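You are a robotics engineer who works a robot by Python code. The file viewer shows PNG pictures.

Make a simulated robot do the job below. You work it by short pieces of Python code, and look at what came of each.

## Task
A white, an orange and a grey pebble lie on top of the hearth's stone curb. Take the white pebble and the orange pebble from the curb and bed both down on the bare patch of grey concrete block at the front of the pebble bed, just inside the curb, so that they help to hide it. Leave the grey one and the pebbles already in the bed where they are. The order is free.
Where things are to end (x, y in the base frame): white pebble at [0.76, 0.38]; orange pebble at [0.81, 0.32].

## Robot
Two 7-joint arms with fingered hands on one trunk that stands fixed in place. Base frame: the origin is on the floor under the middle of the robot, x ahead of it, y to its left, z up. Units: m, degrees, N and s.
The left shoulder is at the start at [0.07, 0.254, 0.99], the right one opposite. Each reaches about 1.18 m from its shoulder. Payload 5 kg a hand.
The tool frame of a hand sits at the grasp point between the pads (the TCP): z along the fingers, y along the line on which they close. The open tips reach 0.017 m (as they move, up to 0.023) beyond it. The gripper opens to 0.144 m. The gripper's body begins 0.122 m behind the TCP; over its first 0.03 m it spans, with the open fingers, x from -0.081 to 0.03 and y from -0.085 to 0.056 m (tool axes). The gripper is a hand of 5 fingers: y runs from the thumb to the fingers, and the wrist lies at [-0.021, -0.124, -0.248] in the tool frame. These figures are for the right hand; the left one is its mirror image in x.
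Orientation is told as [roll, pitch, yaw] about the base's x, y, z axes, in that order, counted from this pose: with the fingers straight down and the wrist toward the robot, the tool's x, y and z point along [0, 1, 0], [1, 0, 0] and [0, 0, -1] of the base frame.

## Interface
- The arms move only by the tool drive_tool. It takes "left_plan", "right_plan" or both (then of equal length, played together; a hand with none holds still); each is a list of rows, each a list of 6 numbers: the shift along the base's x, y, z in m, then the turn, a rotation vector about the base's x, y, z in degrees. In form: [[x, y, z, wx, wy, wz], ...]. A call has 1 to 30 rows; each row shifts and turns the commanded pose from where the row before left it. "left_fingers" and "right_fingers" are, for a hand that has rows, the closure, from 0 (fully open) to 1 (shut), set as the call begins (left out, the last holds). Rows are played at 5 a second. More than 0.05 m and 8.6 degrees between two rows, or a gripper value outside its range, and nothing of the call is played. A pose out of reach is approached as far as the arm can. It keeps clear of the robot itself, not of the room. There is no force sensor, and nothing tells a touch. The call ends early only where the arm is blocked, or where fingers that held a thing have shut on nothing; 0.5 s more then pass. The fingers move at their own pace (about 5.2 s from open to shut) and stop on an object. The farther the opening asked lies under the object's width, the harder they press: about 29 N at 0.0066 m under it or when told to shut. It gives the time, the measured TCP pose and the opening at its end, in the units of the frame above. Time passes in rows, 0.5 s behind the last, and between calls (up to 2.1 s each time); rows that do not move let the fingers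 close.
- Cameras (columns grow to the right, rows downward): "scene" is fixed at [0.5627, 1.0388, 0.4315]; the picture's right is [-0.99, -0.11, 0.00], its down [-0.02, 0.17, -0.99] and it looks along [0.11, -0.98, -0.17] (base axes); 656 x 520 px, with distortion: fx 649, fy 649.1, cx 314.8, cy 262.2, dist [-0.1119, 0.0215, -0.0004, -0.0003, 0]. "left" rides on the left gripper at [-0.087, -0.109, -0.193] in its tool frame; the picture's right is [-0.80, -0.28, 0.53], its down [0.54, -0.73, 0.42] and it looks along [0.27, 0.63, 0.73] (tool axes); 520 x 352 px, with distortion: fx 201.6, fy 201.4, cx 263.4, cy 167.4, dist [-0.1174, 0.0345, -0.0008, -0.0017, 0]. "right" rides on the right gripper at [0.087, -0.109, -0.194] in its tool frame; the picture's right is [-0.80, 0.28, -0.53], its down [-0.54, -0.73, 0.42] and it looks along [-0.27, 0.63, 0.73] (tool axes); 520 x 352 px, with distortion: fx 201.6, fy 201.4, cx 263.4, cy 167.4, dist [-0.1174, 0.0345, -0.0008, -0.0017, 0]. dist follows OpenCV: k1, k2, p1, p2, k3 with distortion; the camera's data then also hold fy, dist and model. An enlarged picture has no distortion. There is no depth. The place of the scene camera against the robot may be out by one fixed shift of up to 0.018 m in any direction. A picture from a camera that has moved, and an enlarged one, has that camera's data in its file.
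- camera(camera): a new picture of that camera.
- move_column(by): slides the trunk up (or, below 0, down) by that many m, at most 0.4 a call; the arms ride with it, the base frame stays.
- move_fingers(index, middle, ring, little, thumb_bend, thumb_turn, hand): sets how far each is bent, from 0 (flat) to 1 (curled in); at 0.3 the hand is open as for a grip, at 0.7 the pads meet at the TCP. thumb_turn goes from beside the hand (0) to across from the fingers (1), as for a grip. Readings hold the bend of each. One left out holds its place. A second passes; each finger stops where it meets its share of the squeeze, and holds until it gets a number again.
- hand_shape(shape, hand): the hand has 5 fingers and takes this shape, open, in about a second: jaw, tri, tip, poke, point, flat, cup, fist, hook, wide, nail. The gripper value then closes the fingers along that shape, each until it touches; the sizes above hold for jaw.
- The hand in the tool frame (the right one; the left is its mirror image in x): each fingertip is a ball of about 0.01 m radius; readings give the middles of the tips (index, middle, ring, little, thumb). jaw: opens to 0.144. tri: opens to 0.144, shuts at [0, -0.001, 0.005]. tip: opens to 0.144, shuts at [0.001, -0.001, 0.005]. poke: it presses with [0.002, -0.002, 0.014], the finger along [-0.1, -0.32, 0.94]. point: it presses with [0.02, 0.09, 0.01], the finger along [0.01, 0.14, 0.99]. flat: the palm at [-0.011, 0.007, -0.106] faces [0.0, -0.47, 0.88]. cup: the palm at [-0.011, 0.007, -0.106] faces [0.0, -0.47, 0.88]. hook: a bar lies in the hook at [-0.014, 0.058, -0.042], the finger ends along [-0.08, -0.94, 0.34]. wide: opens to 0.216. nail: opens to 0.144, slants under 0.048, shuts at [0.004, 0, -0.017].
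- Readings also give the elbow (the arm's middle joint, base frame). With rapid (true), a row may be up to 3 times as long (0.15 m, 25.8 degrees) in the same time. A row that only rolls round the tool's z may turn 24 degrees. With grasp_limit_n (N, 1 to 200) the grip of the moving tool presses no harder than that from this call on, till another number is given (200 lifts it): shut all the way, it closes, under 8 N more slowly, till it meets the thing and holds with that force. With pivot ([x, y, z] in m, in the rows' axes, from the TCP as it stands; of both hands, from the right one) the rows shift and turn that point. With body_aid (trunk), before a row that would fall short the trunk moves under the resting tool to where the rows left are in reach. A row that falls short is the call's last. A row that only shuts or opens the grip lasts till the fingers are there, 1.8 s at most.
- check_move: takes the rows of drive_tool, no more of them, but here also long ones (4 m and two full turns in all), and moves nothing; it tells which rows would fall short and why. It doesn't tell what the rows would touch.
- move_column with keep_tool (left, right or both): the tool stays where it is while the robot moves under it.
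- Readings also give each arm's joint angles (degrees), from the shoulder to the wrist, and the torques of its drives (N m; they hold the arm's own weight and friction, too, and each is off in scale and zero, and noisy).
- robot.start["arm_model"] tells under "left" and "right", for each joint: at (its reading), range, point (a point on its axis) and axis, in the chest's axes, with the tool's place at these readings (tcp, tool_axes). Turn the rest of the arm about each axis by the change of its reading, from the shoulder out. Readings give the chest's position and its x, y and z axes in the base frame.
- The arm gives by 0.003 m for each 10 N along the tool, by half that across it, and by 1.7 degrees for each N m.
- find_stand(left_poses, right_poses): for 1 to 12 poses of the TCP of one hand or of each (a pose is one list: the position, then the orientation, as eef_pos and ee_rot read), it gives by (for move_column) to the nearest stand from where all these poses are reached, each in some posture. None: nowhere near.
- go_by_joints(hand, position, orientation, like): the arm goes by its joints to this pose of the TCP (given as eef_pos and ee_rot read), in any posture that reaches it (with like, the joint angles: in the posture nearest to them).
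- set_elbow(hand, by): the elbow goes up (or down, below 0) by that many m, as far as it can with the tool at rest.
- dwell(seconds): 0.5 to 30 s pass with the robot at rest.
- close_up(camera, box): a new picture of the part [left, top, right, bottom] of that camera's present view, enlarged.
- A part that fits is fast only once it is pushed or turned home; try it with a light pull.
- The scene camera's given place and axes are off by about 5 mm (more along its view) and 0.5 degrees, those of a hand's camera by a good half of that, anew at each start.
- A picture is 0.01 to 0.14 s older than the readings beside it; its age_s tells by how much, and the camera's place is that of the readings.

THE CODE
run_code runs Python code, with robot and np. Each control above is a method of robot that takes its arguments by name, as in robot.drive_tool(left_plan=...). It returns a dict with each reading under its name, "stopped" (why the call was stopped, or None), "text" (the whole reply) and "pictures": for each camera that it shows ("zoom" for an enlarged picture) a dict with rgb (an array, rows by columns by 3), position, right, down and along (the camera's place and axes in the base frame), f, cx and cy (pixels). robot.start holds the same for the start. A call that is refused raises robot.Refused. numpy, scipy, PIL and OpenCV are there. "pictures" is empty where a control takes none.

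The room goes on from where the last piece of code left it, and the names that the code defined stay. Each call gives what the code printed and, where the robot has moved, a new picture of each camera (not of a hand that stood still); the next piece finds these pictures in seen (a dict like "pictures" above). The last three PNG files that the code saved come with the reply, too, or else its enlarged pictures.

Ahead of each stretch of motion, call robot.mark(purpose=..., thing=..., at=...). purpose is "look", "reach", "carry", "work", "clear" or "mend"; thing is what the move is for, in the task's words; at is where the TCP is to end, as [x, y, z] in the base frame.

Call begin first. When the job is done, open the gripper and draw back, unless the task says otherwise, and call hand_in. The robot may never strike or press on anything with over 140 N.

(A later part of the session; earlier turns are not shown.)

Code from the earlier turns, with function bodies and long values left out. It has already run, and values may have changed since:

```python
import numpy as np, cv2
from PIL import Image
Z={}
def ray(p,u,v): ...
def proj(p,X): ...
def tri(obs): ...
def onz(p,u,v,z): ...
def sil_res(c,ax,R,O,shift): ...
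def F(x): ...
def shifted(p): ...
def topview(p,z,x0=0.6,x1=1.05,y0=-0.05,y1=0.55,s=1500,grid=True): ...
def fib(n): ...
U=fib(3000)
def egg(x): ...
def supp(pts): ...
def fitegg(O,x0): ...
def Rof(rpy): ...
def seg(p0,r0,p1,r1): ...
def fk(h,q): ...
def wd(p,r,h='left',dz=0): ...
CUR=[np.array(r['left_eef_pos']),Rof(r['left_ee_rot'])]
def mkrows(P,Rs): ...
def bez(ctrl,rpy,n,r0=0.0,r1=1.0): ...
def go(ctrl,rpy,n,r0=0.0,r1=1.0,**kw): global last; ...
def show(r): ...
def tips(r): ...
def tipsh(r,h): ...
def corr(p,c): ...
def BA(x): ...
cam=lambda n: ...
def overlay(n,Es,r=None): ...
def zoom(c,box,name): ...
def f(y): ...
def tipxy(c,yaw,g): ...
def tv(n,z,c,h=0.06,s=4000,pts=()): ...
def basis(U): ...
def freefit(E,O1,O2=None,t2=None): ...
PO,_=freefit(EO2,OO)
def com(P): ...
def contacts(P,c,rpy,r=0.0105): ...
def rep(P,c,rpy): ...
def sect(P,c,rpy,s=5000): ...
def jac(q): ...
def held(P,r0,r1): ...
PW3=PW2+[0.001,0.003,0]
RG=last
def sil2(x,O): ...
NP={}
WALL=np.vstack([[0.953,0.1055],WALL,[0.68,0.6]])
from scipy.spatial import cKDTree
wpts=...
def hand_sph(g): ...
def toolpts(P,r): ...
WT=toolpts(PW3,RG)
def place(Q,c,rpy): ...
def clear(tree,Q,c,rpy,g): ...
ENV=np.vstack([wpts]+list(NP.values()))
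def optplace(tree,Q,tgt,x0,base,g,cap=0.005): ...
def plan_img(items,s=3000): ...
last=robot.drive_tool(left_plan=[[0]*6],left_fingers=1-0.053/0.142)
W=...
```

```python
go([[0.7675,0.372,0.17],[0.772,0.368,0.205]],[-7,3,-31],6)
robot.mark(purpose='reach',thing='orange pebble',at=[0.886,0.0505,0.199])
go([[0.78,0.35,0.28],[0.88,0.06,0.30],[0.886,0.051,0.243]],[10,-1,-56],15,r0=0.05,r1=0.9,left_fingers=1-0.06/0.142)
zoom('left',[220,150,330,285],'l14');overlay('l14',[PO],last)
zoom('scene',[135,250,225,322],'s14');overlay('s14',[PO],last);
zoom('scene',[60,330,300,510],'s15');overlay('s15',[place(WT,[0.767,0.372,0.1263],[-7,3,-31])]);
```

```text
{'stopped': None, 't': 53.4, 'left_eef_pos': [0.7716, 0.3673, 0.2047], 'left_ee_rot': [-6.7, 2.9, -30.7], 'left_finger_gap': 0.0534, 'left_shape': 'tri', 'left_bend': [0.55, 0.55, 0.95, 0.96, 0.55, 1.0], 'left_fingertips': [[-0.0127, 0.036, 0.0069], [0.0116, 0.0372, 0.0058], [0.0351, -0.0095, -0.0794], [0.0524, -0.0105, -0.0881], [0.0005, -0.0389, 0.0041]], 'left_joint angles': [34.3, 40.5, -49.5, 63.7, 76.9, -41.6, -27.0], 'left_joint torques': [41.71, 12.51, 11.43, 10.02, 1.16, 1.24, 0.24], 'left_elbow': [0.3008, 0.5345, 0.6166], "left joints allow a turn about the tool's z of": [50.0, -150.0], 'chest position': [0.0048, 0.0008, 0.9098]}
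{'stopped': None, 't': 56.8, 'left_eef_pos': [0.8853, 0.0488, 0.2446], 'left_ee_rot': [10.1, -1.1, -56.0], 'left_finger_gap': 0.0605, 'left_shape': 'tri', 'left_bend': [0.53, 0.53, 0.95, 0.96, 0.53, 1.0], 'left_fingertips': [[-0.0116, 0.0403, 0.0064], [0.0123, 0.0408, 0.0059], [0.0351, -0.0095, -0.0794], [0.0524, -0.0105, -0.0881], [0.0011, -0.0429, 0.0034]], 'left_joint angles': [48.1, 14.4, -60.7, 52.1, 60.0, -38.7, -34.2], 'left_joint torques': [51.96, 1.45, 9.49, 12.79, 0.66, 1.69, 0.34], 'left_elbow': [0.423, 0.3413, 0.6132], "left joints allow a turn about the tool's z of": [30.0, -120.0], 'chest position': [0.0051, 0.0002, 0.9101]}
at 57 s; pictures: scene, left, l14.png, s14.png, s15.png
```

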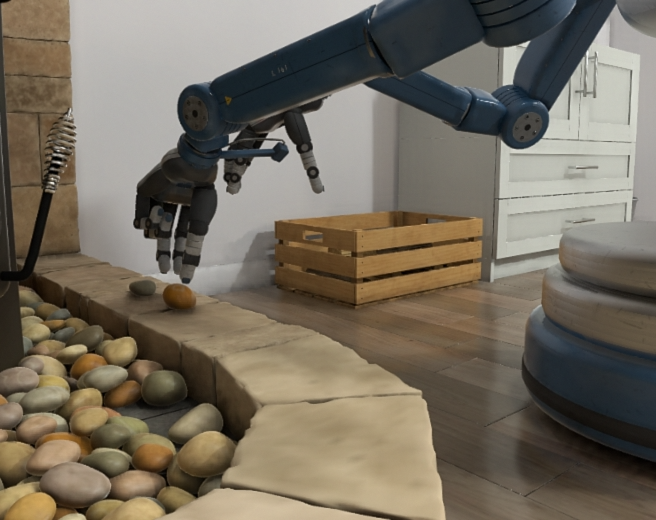

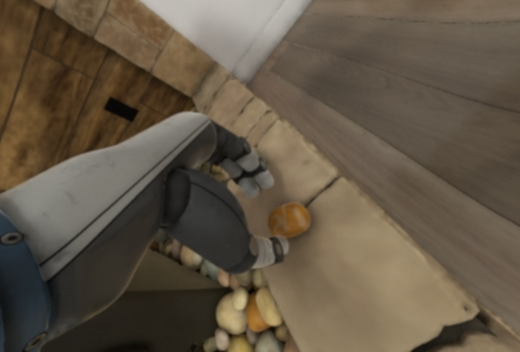

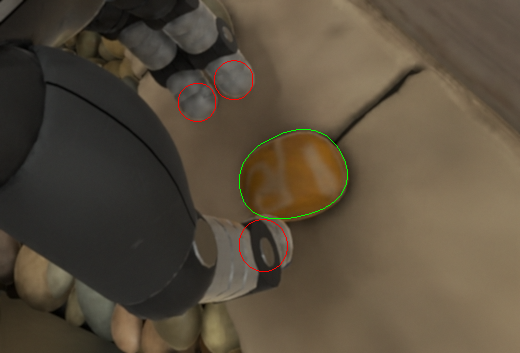

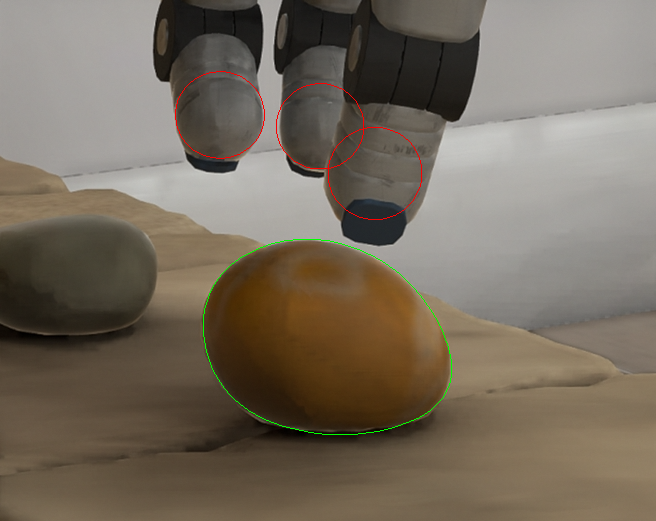

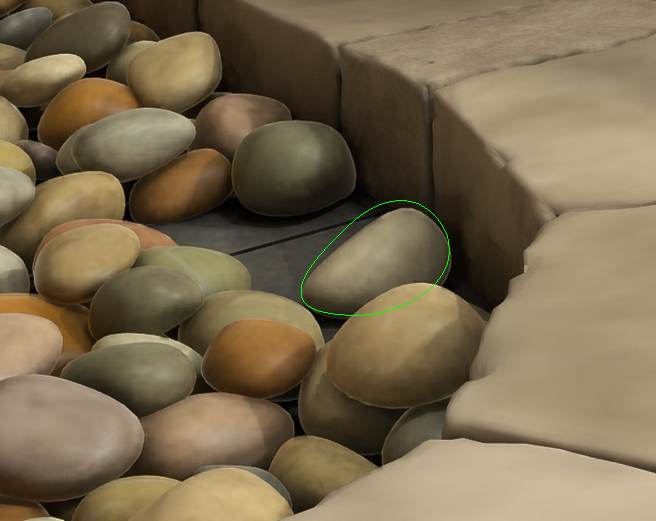

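```python
go([[0.8868,0.052,0.198]],[10,-1,-56],7)
zoom('left',[220,150,330,285],'l14');overlay('l14',[PO],last)
zoom('scene',[135,250,225,322],'s14');overlay('s14',[PO],last);print(tips(last).round(4));rep(PO,last['left_eef_pos'],last['left_ee_rot'])
```

```text
{'stopped': None, 't': 58.7, 'left_eef_pos': [0.8857, 0.0499, 0.1977], 'left_ee_rot': [10.1, -1.1, -56.0], 'left_finger_gap': 0.0605, 'left_shape': 'tri', 'left_bend': [0.53, 0.53, 0.95, 0.96, 0.53, 1.0], 'left_fingertips': [[-0.0116, 0.0403, 0.0064], [0.0123, 0.0408, 0.0059], [0.0351, -0.0095, -0.0794], [0.0524, -0.0105, -0.0881], [0.0011, -0.0429, 0.0034]], 'left_joint angles': [47.2, 10.5, -59.5, 42.8, 64.2, -34.6, -42.7], 'left_joint torques': [51.76, 0.61, 8.08, 13.15, 0.87, 1.61, 0.3], 'left_elbow': [0.4242, 0.3093, 0.609], "left joints allow a turn about the tool's z of": [20.0, -110.0], 'chest position': [0.0051, 0.0001, 0.91]}
[[0.8998 0.0106 0.1901]
 [0.9194 0.0234 0.1948]
 [0.8966 0.0707 0.2818]
 [0.9088 0.0803 0.2934]
 [0.8631 0.0863 0.1937]]
[0.8857, 0.0499, 0.1977] [10.1, -1.1, -56.0] [([-10.0, 20.0, 4.0], [0.23, -0.96, -0.18]), ([11.0, 21.0, 4.0], [-0.16, -0.98, -0.12]), ([-0.0, -21.0, 5.0], [-0.04, 1.0, -0.01])]
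at 59 s; pictures: scene, left, l14.png, s14.png
```

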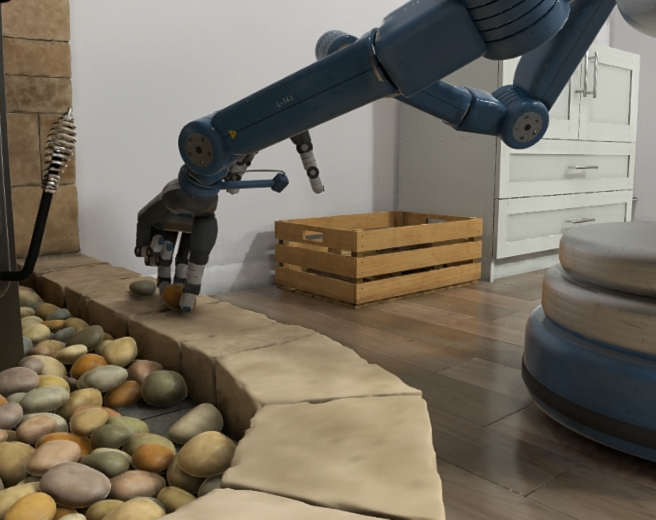

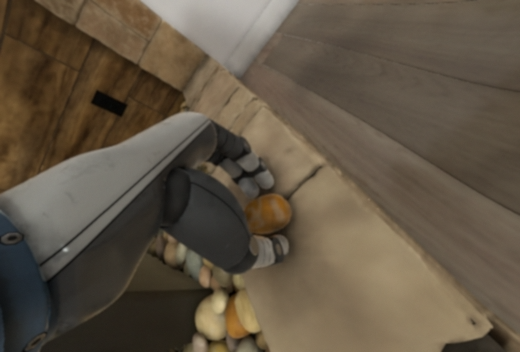

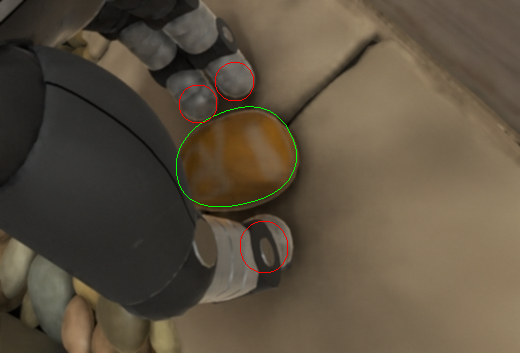

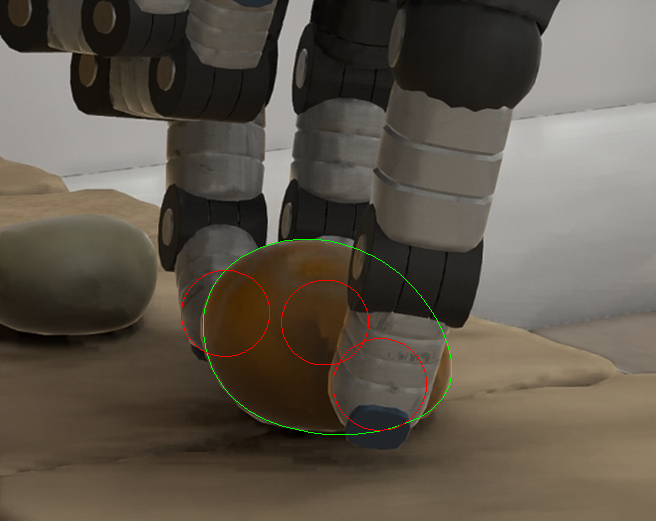

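```python
go([[0.8865,0.0528,0.1985]],[10,-1,-56],11,left_fingers=1-0.027/0.142,grasp_limit_n=7)
zoom('left',[220,150,330,285],'l14');overlay('l14',[PO],last)
zoom('scene',[135,250,225,322],'s14');overlay('s14',[PO],last);
```

```text
{'stopped': None, 't': 61.6, 'left_eef_pos': [0.8882, 0.0512, 0.2001], 'left_ee_rot': [10.1, -1.2, -56.0], 'left_finger_gap': 0.0365, 'left_shape': 'tri', 'left_bend': [0.61, 0.6, 1.0, 1.0, 0.6, 1.0], 'left_fingertips': [[-0.012, 0.0254, 0.0056], [0.0125, 0.0276, 0.0058], [0.0345, -0.0062, -0.091], [0.0518, -0.0084, -0.1], [-0.001, -0.0295, 0.0039]], 'left_joint angles': [47.2, 10.5, -59.4, 42.7, 64.4, -34.6, -43.0], 'left_joint torques': [49.96, 1.23, 7.68, 11.03, 0.58, 1.22, 0.27], 'left_elbow': [0.4242, 0.3093, 0.609], "left joints allow a turn about the tool's z of": [20.0, -110.0], 'chest position': [0.0049, -0.0, 0.9101]}
at 62 s; pictures: scene, left, l14.png, s14.png
```

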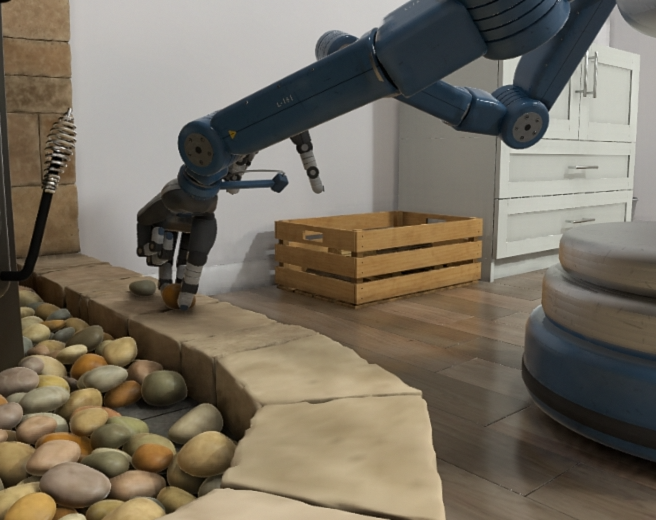

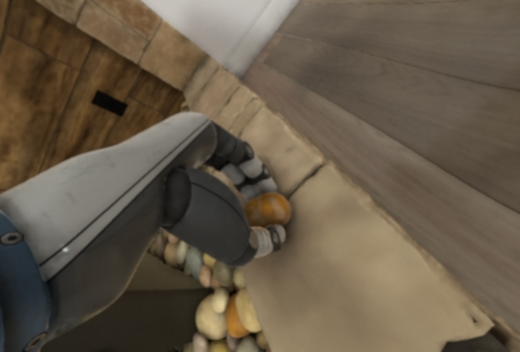

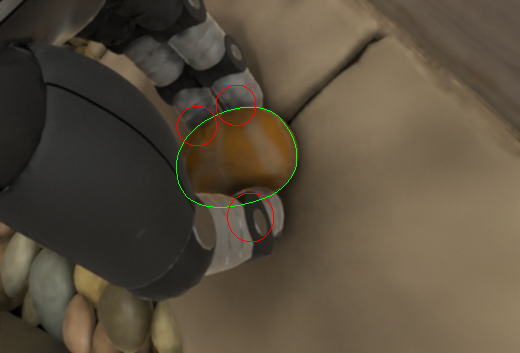

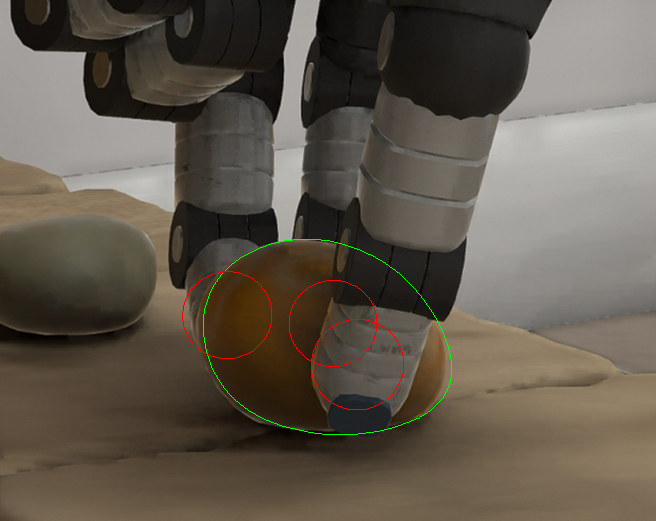

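```python
RG2=dict(last);RG2['left_eef_pos']=[0.8872,0.0507,0.199]
robot.mark(purpose='carry',thing='orange pebble',at=[0.815,0.329,0.126])
go([[0.8865,0.0535,0.22]],[10,-1,-56],6)
zoom('left',[220,150,330,285],'l14');overlay('l14',[held(PO,RG2,last)],last)
zoom('scene',[135,245,225,317],'s14');overlay('s14',[held(PO,RG2,last)],last);
OT=toolpts(PO,RG2);FL=0.1025
WP=place(WT,[0.766,0.373,0.125],[-7,3,-31])
tree2=cKDTree(np.vstack([ENV,WP]))
bo=min([optplace(tree2,OT,[0.81,0.32],np.array([dx,0.008,yaw/1000,0,0]),[10,-1],0.047) for yaw in(-10,0,10) for dx in (0,0.006)],key=lambda t:t[0])
NP['white']=WP
plan_img([(OT,bo[1],bo[2],0.047,(255,128,0))])
for k,P in list(NP.items())+[('wall',wpts)]:
    t_=cKDTree(P);print(k,np.round(np.min([clear(t_,OT,bo[1]+[0,0,dz],bo[2],0.047) for dz in np.arange(0,0.08,0.005)],0),4))
```

```text
{'stopped': None, 't': 63.2, 'left_eef_pos': [0.8878, 0.0523, 0.2211], 'left_ee_rot': [10.2, -1.1, -56.1], 'left_finger_gap': 0.0362, 'left_shape': 'tri', 'left_bend': [0.61, 0.6, 1.0, 1.0, 0.6, 1.0], 'left_fingertips': [[-0.012, 0.0254, 0.0056], [0.0125, 0.0276, 0.0058], [0.0345, -0.0062, -0.091], [0.0518, -0.0084, -0.1], [-0.001, -0.0295, 0.0039]], 'left_joint angles': [47.5, 12.5, -59.6, 47.3, 61.8, -36.7, -38.7], 'left_joint torques': [54.12, 0.47, 9.1, 13.16, 0.96, 1.67, 0.3], 'left_elbow': [0.422, 0.3228, 0.6106], "left joints allow a turn about the tool's z of": [20.0, -110.0], 'chest position': [0.0052, 0.0001, 0.91]}
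-0.0044 [0.816  0.3298 0.1259] [ 6.1  1.9 -0.9] [0.0034 0.005 ] [0.8153 0.3284 0.1225]
-0.0047 [0.8169 0.3296 0.1258] [ 9.2  2.9 -1.4] [0.0036 0.005 ] [0.8161 0.3284 0.1223]
-0.0046 [0.8163 0.3297 0.1259] [ 7.7  2.5 -1.2] [0.0035 0.005 ] [0.8156 0.3285 0.1224]
-0.0047 [0.8171 0.3297 0.1258] [ 9.6  2.8 -1.6] [0.0037 0.0051] [0.8163 0.3286 0.1223]
-0.0045 [0.8167 0.3297 0.1257] [10.2  3.4 -1.7] [0.0036 0.0054] [0.8159 0.3286 0.1223]
-0.0042 [0.8189 0.3296 0.1257] [13.3  3.8 -2.6] [0.004  0.0051] [0.818  0.3287 0.1222]
green [0.0024 0.0045]
lgreen [0.0174 0.0212]
olive [0.0683 0.0593]
salmon [0.0036 0.0314]
or [0.0131 0.0495]
bigy [0.1311 0.1375]
pink [0.093 0.098]
small [0.0759 0.088 ]
yel [0.0154 0.0622]
white [0.0039 0.0202]
wall [0.0036 0.0336]
at 63 s; pictures: scene, left, l14.png, s14.png, plan.png
```

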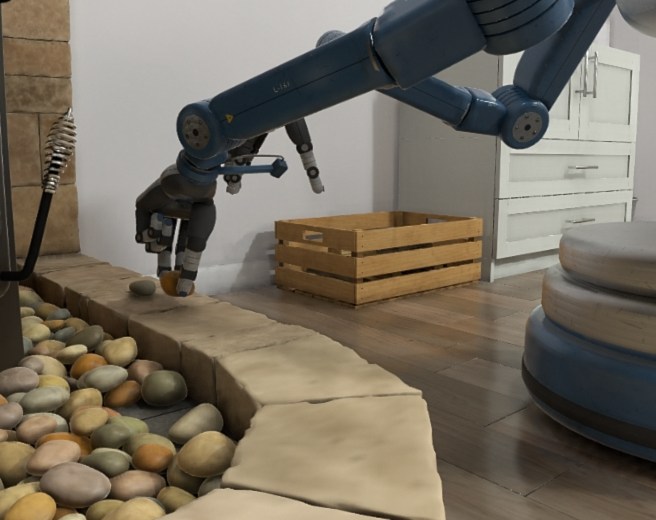

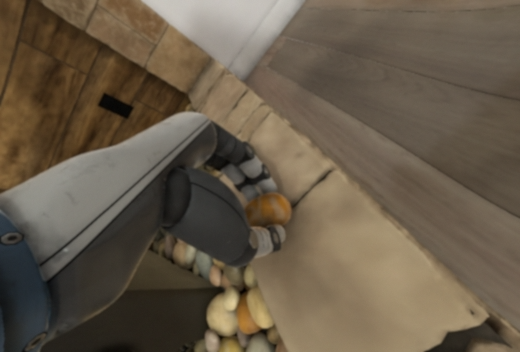

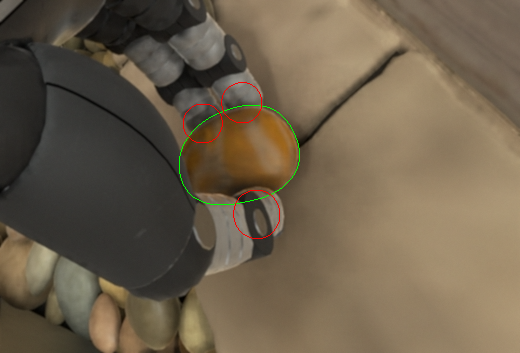

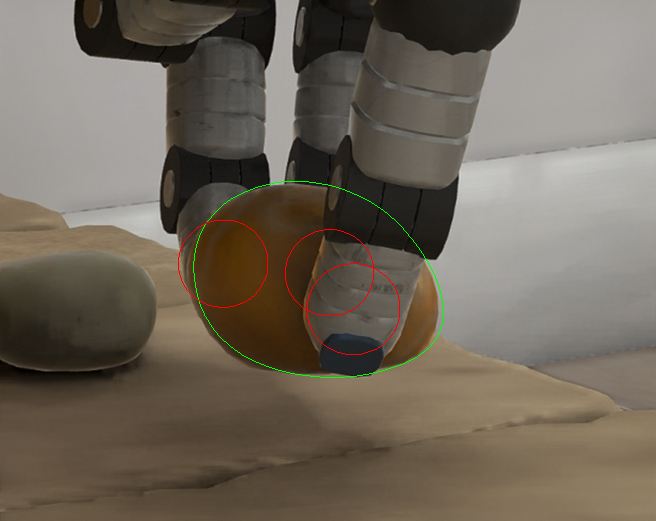

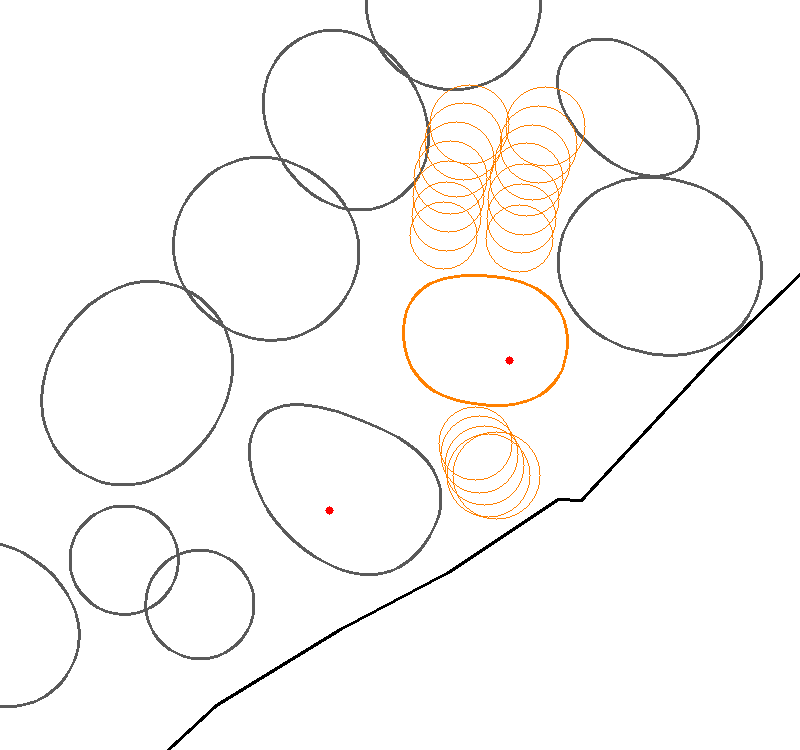

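```python
go([[0.88,0.08,0.27],[0.82,0.32,0.28],[0.8165,0.331,0.2]],[5,3,-1],20,r0=0.08,r1=0.92)
print(tri([(cam('s_patch'),135,143),(cam('l_patch'),240,77),(cam('r_n1'),294,139)]))
def ov2(n,c,rpy,g):
    im=overlay(n,[held(PO,RG2,last),place(OT,c,rpy),WP,NP['green'],NP['salmon']],last);p=cam(n)
    H=hand_sph(g)
    for h,w_ in list(zip(H,place(H[:,:3],last['left_eef_pos'],last['left_ee_rot'])))[3:36:4]:
        cv2.polylines(im,[cv2.convexHull(proj(p,w_+h[3]*U).round().astype(np.int32))],True,(0,200,255),1)
    cv2.polylines(im,[proj(p,np.c_[WALL[1:-1],np.full(len(WALL)-2,0.173)]).round().astype(np.int32)],False,(255,0,255),1)
    Image.fromarray(im).save(n+'.png')
zoom('left',[190,110,380,310],'l16');ov2('l16',[0.8165,0.33,0.126],[5,3,-1],0.036)
zoom('scene',[90,300,270,460],'s16');ov2('s16',[0.8165,0.33,0.126],[5,3,-1],0.036)
```

```text
{'stopped': None, 't': 67.6, 'left_eef_pos': [0.8169, 0.3307, 0.2002], 'left_ee_rot': [5.2, 3.0, -1.3], 'left_finger_gap': 0.0362, 'left_shape': 'tri', 'left_bend': [0.61, 0.6, 1.0, 1.0, 0.6, 1.0], 'left_fingertips': [[-0.012, 0.0254, 0.0056], [0.0125, 0.0276, 0.0058], [0.0345, -0.0062, -0.091], [0.0518, -0.0084, -0.1], [0.0, -0.0296, 0.0037]], 'left_joint angles': [31.9, 31.2, -45.5, 69.3, 22.8, -49.3, 30.1], 'left_joint torques': [43.7, 9.96, 10.63, 14.32, -1.51, 1.33, 0.37], 'left_elbow': [0.3101, 0.4727, 0.5727], "left joints allow a turn about the tool's z of": [80.0, -100.0], 'chest position': [0.0045, 0.0002, 0.9095]}
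(array([0.9154, 0.2879, 0.1405]), [0.0015, 0.001, 0.0014])
at 68 s; pictures: scene, left, l16.png, s16.png
```

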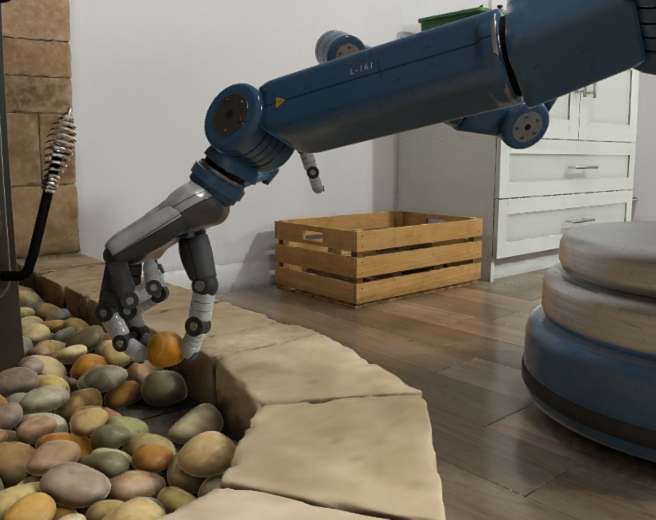

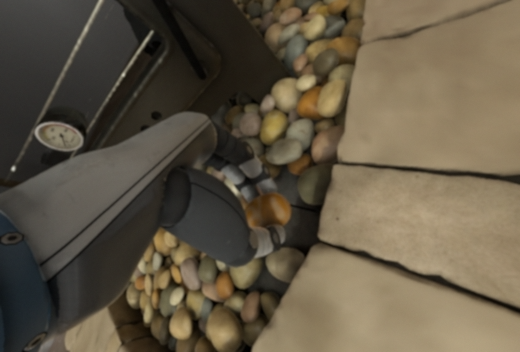

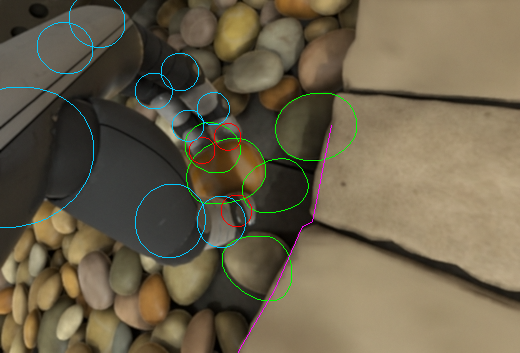

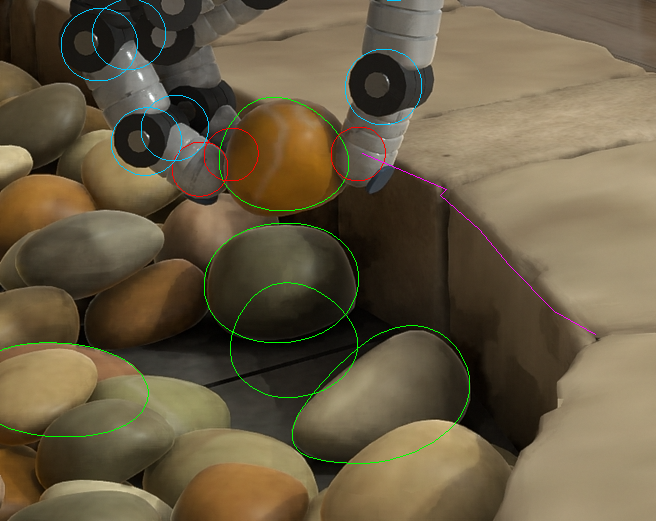

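```python
go([[0.818,0.3308,0.1268]],[5,3,-1],12)
zoom('left',[200,130,360,290],'l16');overlay('l16',[held(PO,RG2,last)],last)
zoom('scene',[100,340,250,455],'s16');overlay('s16',[held(PO,RG2,last),WP],last);print(held(PO,RG2,last)[:,2].min())
```

```text
{'stopped': None, 't': 70.3, 'left_eef_pos': [0.8178, 0.3294, 0.1276], 'left_ee_rot': [5.2, 2.7, -0.9], 'left_finger_gap': 0.0355, 'left_shape': 'tri', 'left_bend': [0.61, 0.6, 1.0, 1.0, 0.6, 1.0], 'left_fingertips': [[-0.012, 0.0254, 0.0056], [0.0128, 0.0277, 0.0061], [0.0345, -0.0062, -0.091], [0.0518, -0.0084, -0.1], [0.0, -0.0296, 0.0037]], 'left_joint angles': [32.3, 26.2, -47.2, 56.8, 20.8, -40.0, 29.9], 'left_joint torques': [43.35, 8.8, 8.73, 13.06, -1.29, 1.35, 0.34], 'left_elbow': [0.3195, 0.436, 0.5571], "left joints allow a turn about the tool's z of": [50.0, -80.0], 'chest position': [0.0044, -0.0, 0.9095]}
0.10426676823692778
at 70 s; pictures: scene, left, l16.png, s16.png
```

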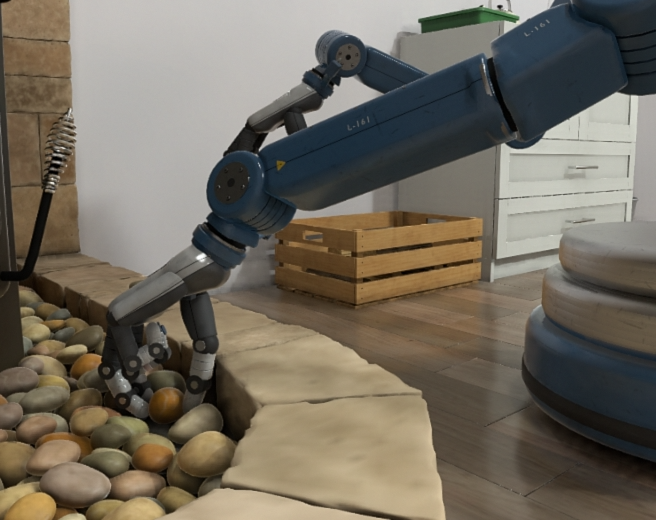

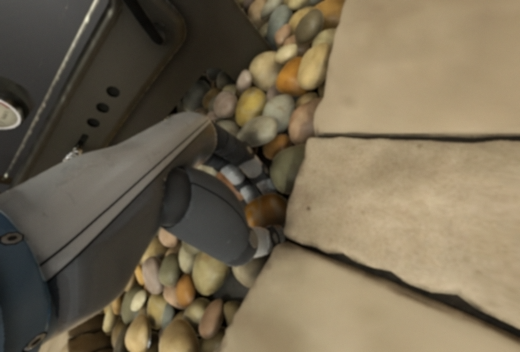

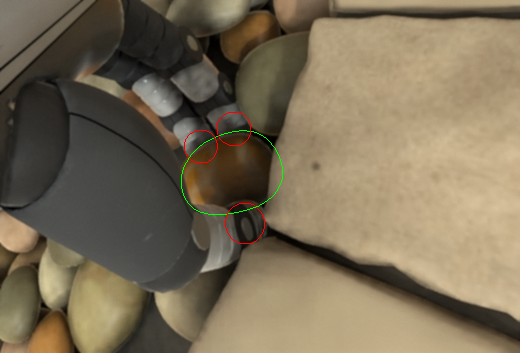

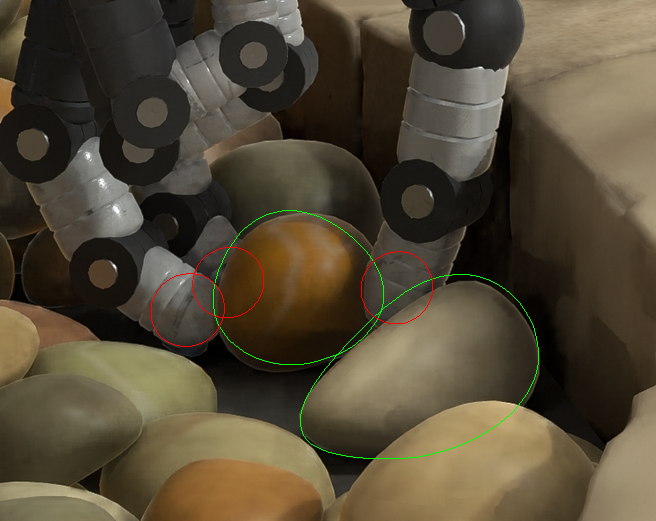

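```python
go([[0.818,0.3308,0.1250]],[5,3,-1],2)
robot.mark(purpose='clear',thing='orange pebble',at=[0.62,0.42,0.40])
last=robot.drive_tool(left_plan=[[0]*6],left_fingers=1-0.047/0.142);show(last)
zoom('left',[200,130,360,290],'l16');overlay('l16',[held(PO,RG2,last)],last)
zoom('scene',[100,340,250,455],'s16');overlay('s16',[held(PO,RG2,last),WP],last);
```

```text
{'stopped': None, 't': 71.0, 'left_eef_pos': [0.8179, 0.3309, 0.1272], 'left_ee_rot': [5.2, 2.6, -0.9], 'left_finger_gap': 0.0354, 'left_shape': 'tri', 'left_bend': [0.61, 0.6, 1.0, 1.0, 0.6, 1.0], 'left_fingertips': [[-0.012, 0.0254, 0.0056], [0.0125, 0.0279, 0.0051], [0.0345, -0.0062, -0.091], [0.0518, -0.0084, -0.1], [0.0, -0.0296, 0.0037]], 'left_joint angles': [32.2, 26.3, -47.1, 56.8, 20.7, -39.9, 30.0], 'left_joint torques': [40.9, 9.07, 8.48, 11.29, -1.18, 1.03, 0.19], 'left_elbow': [0.3192, 0.4374, 0.5578], "left joints allow a turn about the tool's z of": [50.0, -80.0], 'chest position': [0.0043, -0.0, 0.9095]}
{'stopped': None, 't': 72.5, 'left_eef_pos': [0.8173, 0.3302, 0.1264], 'left_ee_rot': [5.2, 2.6, -0.9], 'left_finger_gap': 0.0454, 'left_shape': 'tri', 'left_bend': [0.57, 0.57, 0.97, 0.97, 0.57, 1.0], 'left_fingertips': [[-0.0127, 0.0337, 0.0064], [0.0124, 0.0343, 0.0055], [0.0353, -0.0104, -0.0835], [0.0518, -0.0112, -0.0896], [-0.0002, -0.0351, 0.0056]], 'left_joint angles': [32.2, 26.2, -47.2, 56.5, 20.8, -39.8, 29.9], 'left_joint torques': [42.4, 8.86, 8.58, 12.86, -1.17, 1.28, 0.34], 'left_elbow': [0.3157, 0.4382, 0.5566], "left joints allow a turn about the tool's z of": [50.0, -80.0], 'chest position': [0.0043, -0.0, 0.9094]}
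at 72 s; pictures: scene, left, l16.png, s16.png
```

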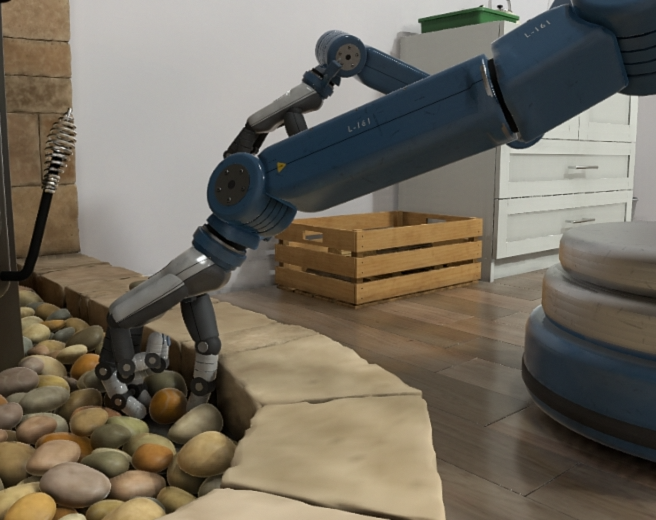

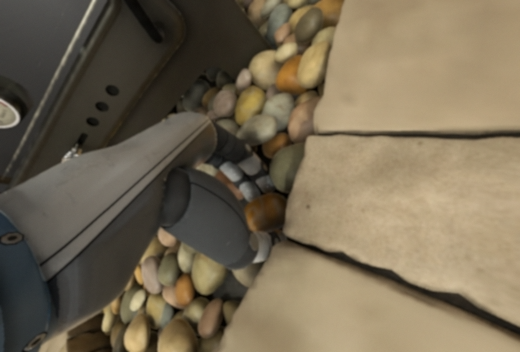

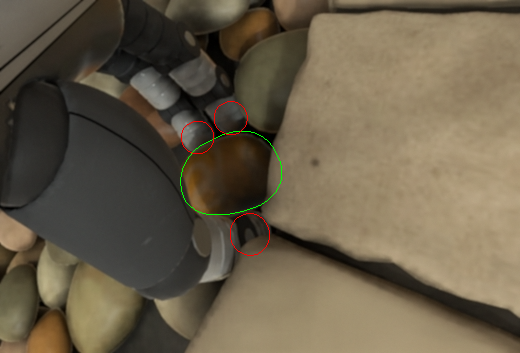

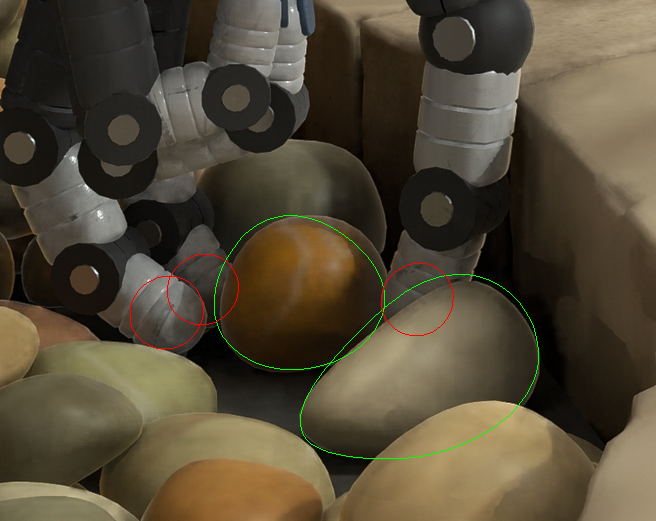

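```python
robot.mark(purpose='clear',thing='orange pebble',at=[0.70,0.38,0.37])
go([[0.821,0.3308,0.145],[0.82,0.331,0.205]],[5,3,-1],7)
go([[0.815,0.333,0.30],[0.70,0.38,0.37]],[0,0,0],16,left_fingers=0.0)
zoom('left',[240,130,420,270],'l17');overlay('l17',[WP,place(OT,[0.8173,0.3302,0.1264],[5,3,-1])]+[P for k,P in NP.items() if k!='white'])
zoom('scene',[60,330,300,510],'s17');zoom('scene',[110,255,260,350],'s18')
Image.fromarray(np.vstack([np.hstack([Z['s_patch']['rgb'],Z['s17']['rgb']]),np.hstack([Z['s_peb']['rgb'],Z['s18']['rgb']])])).save('cmp.png')
overlay('l17',[WP,place(OT,[0.8173,0.3302,0.1264],[5,3,-1])]+[P for k,P in NP.items() if k!='white']);
```

```text
{'stopped': None, 't': 74.3, 'left_eef_pos': [0.8203, 0.3294, 0.2045], 'left_ee_rot': [5.2, 2.6, -0.9], 'left_finger_gap': 0.0467, 'left_shape': 'tri', 'left_bend': [0.56, 0.57, 0.95, 0.96, 0.57, 1.0], 'left_fingertips': [[-0.0122, 0.0341, 0.006], [0.0124, 0.0343, 0.0055], [0.0351, -0.0101, -0.0792], [0.0513, -0.0116, -0.0879], [-0.0002, -0.0351, 0.0056]], 'left_joint angles': [32.0, 31.1, -45.1, 69.8, 22.2, -49.8, 30.7], 'left_joint torques': [43.66, 9.78, 10.17, 13.17, -1.26, 1.26, 0.24], 'left_elbow': [0.3135, 0.4743, 0.5712], "left joints allow a turn about the tool's z of": [80.0, -100.0], 'chest position': [0.0044, 0.0001, 0.9094]}
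{'stopped': None, 't': 77.8, 'left_eef_pos': [0.6996, 0.3782, 0.3712], 'left_ee_rot': [0.3, -0.2, 0.1], 'left_finger_gap': 0.1377, 'left_shape': 'tri', 'left_bend': [0.32, 0.3, 0.95, 0.96, 0.33, 0.97], 'left_fingertips': [[-0.0121, 0.0753, 0.0063], [0.0124, 0.0819, 0.0062], [0.0351, -0.0101, -0.0792], [0.0513, -0.0116, -0.0879], [-0.0003, -0.0827, 0.0036]], 'left_joint angles': [20.5, 53.7, -36.6, 106.4, 30.7, -59.9, 41.0], 'left_joint torques': [32.59, 15.8, 13.15, 11.0, -1.72, 1.26, 0.23], 'left_elbow': [0.2025, 0.6197, 0.6442], "left joints allow a turn about the tool's z of": [200.0, -80.0], 'chest position': [0.004, 0.0009, 0.9085]}
at 79 s; pictures: scene, left, s18.png, cmp.png, l17.png
```

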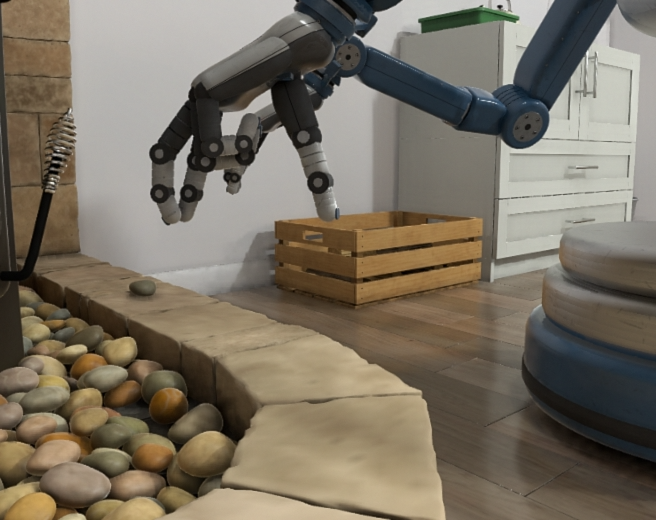

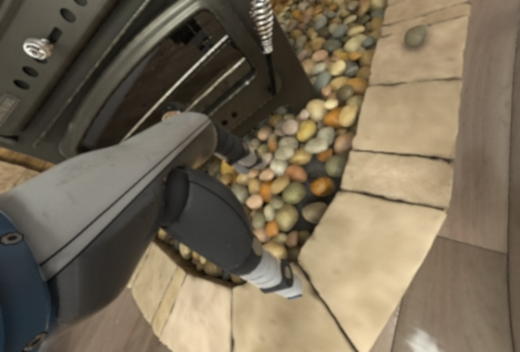

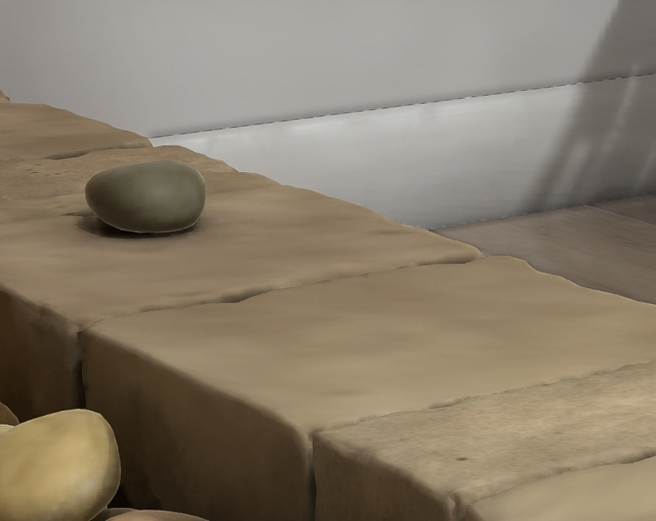

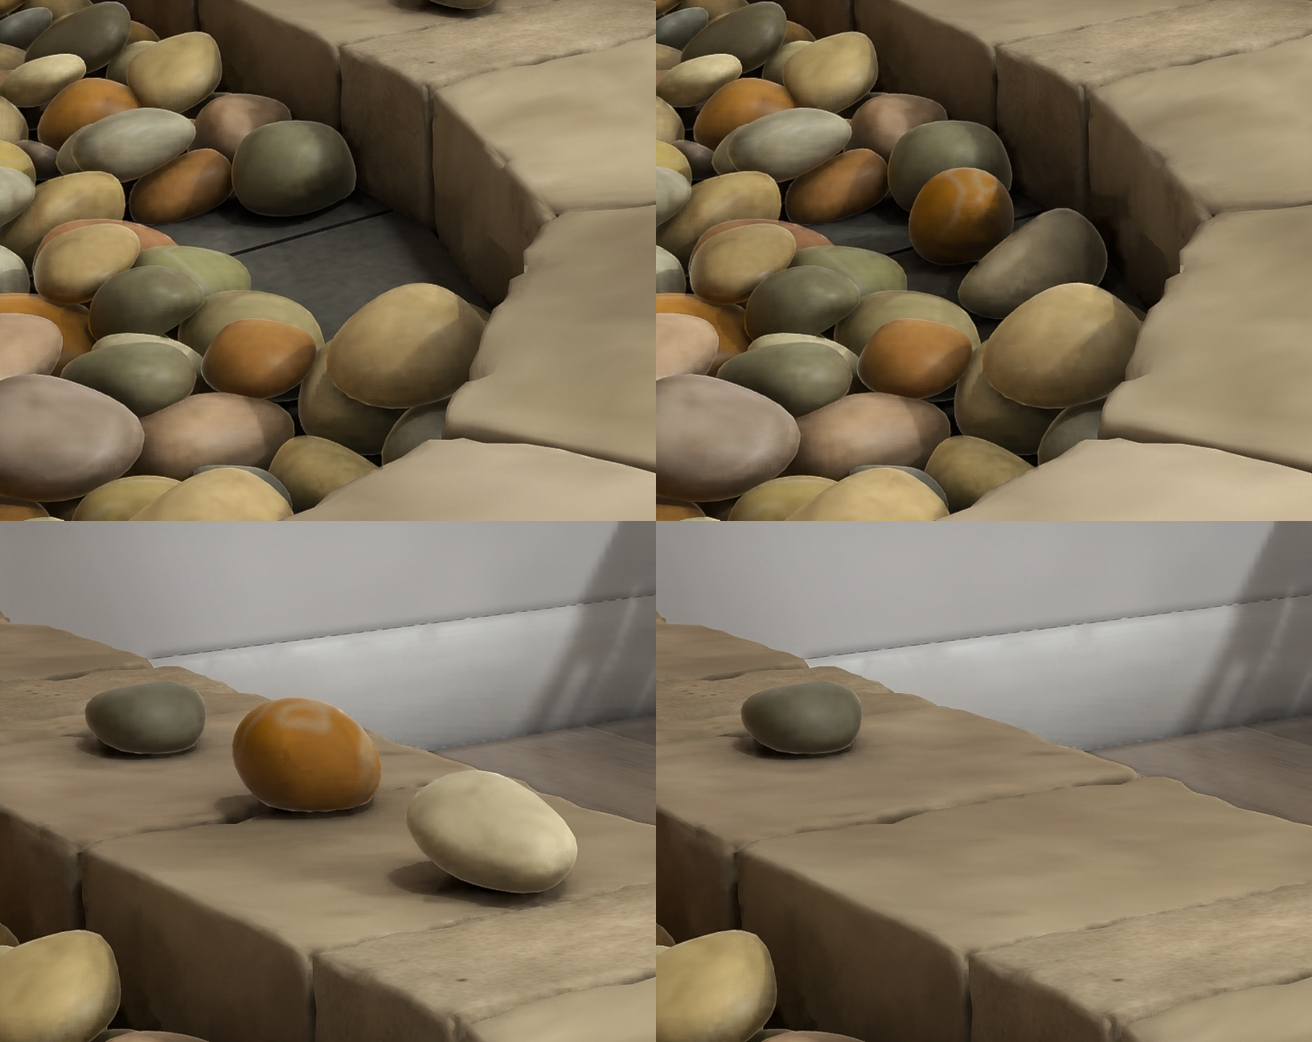

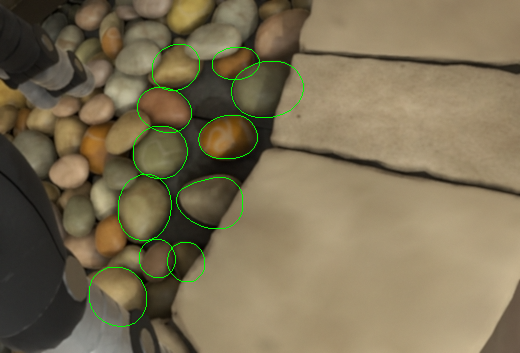

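```python
print('white',tri([(cam('s17'),381,263),(cam('l17'),213,202)]))
print('orange',tri([(cam('s17'),305,216),(cam('l17'),228,137)]))
```

```text
white (array([0.7664, 0.3728, 0.1199]), [0.0008, 0.0008])
orange (array([0.8165, 0.3278, 0.1216]), [0.0003, 0.0003])
at 79 s; pictures: none, as the robot has not moved
```

Request:
hand_in()

```text
Handed in.
```

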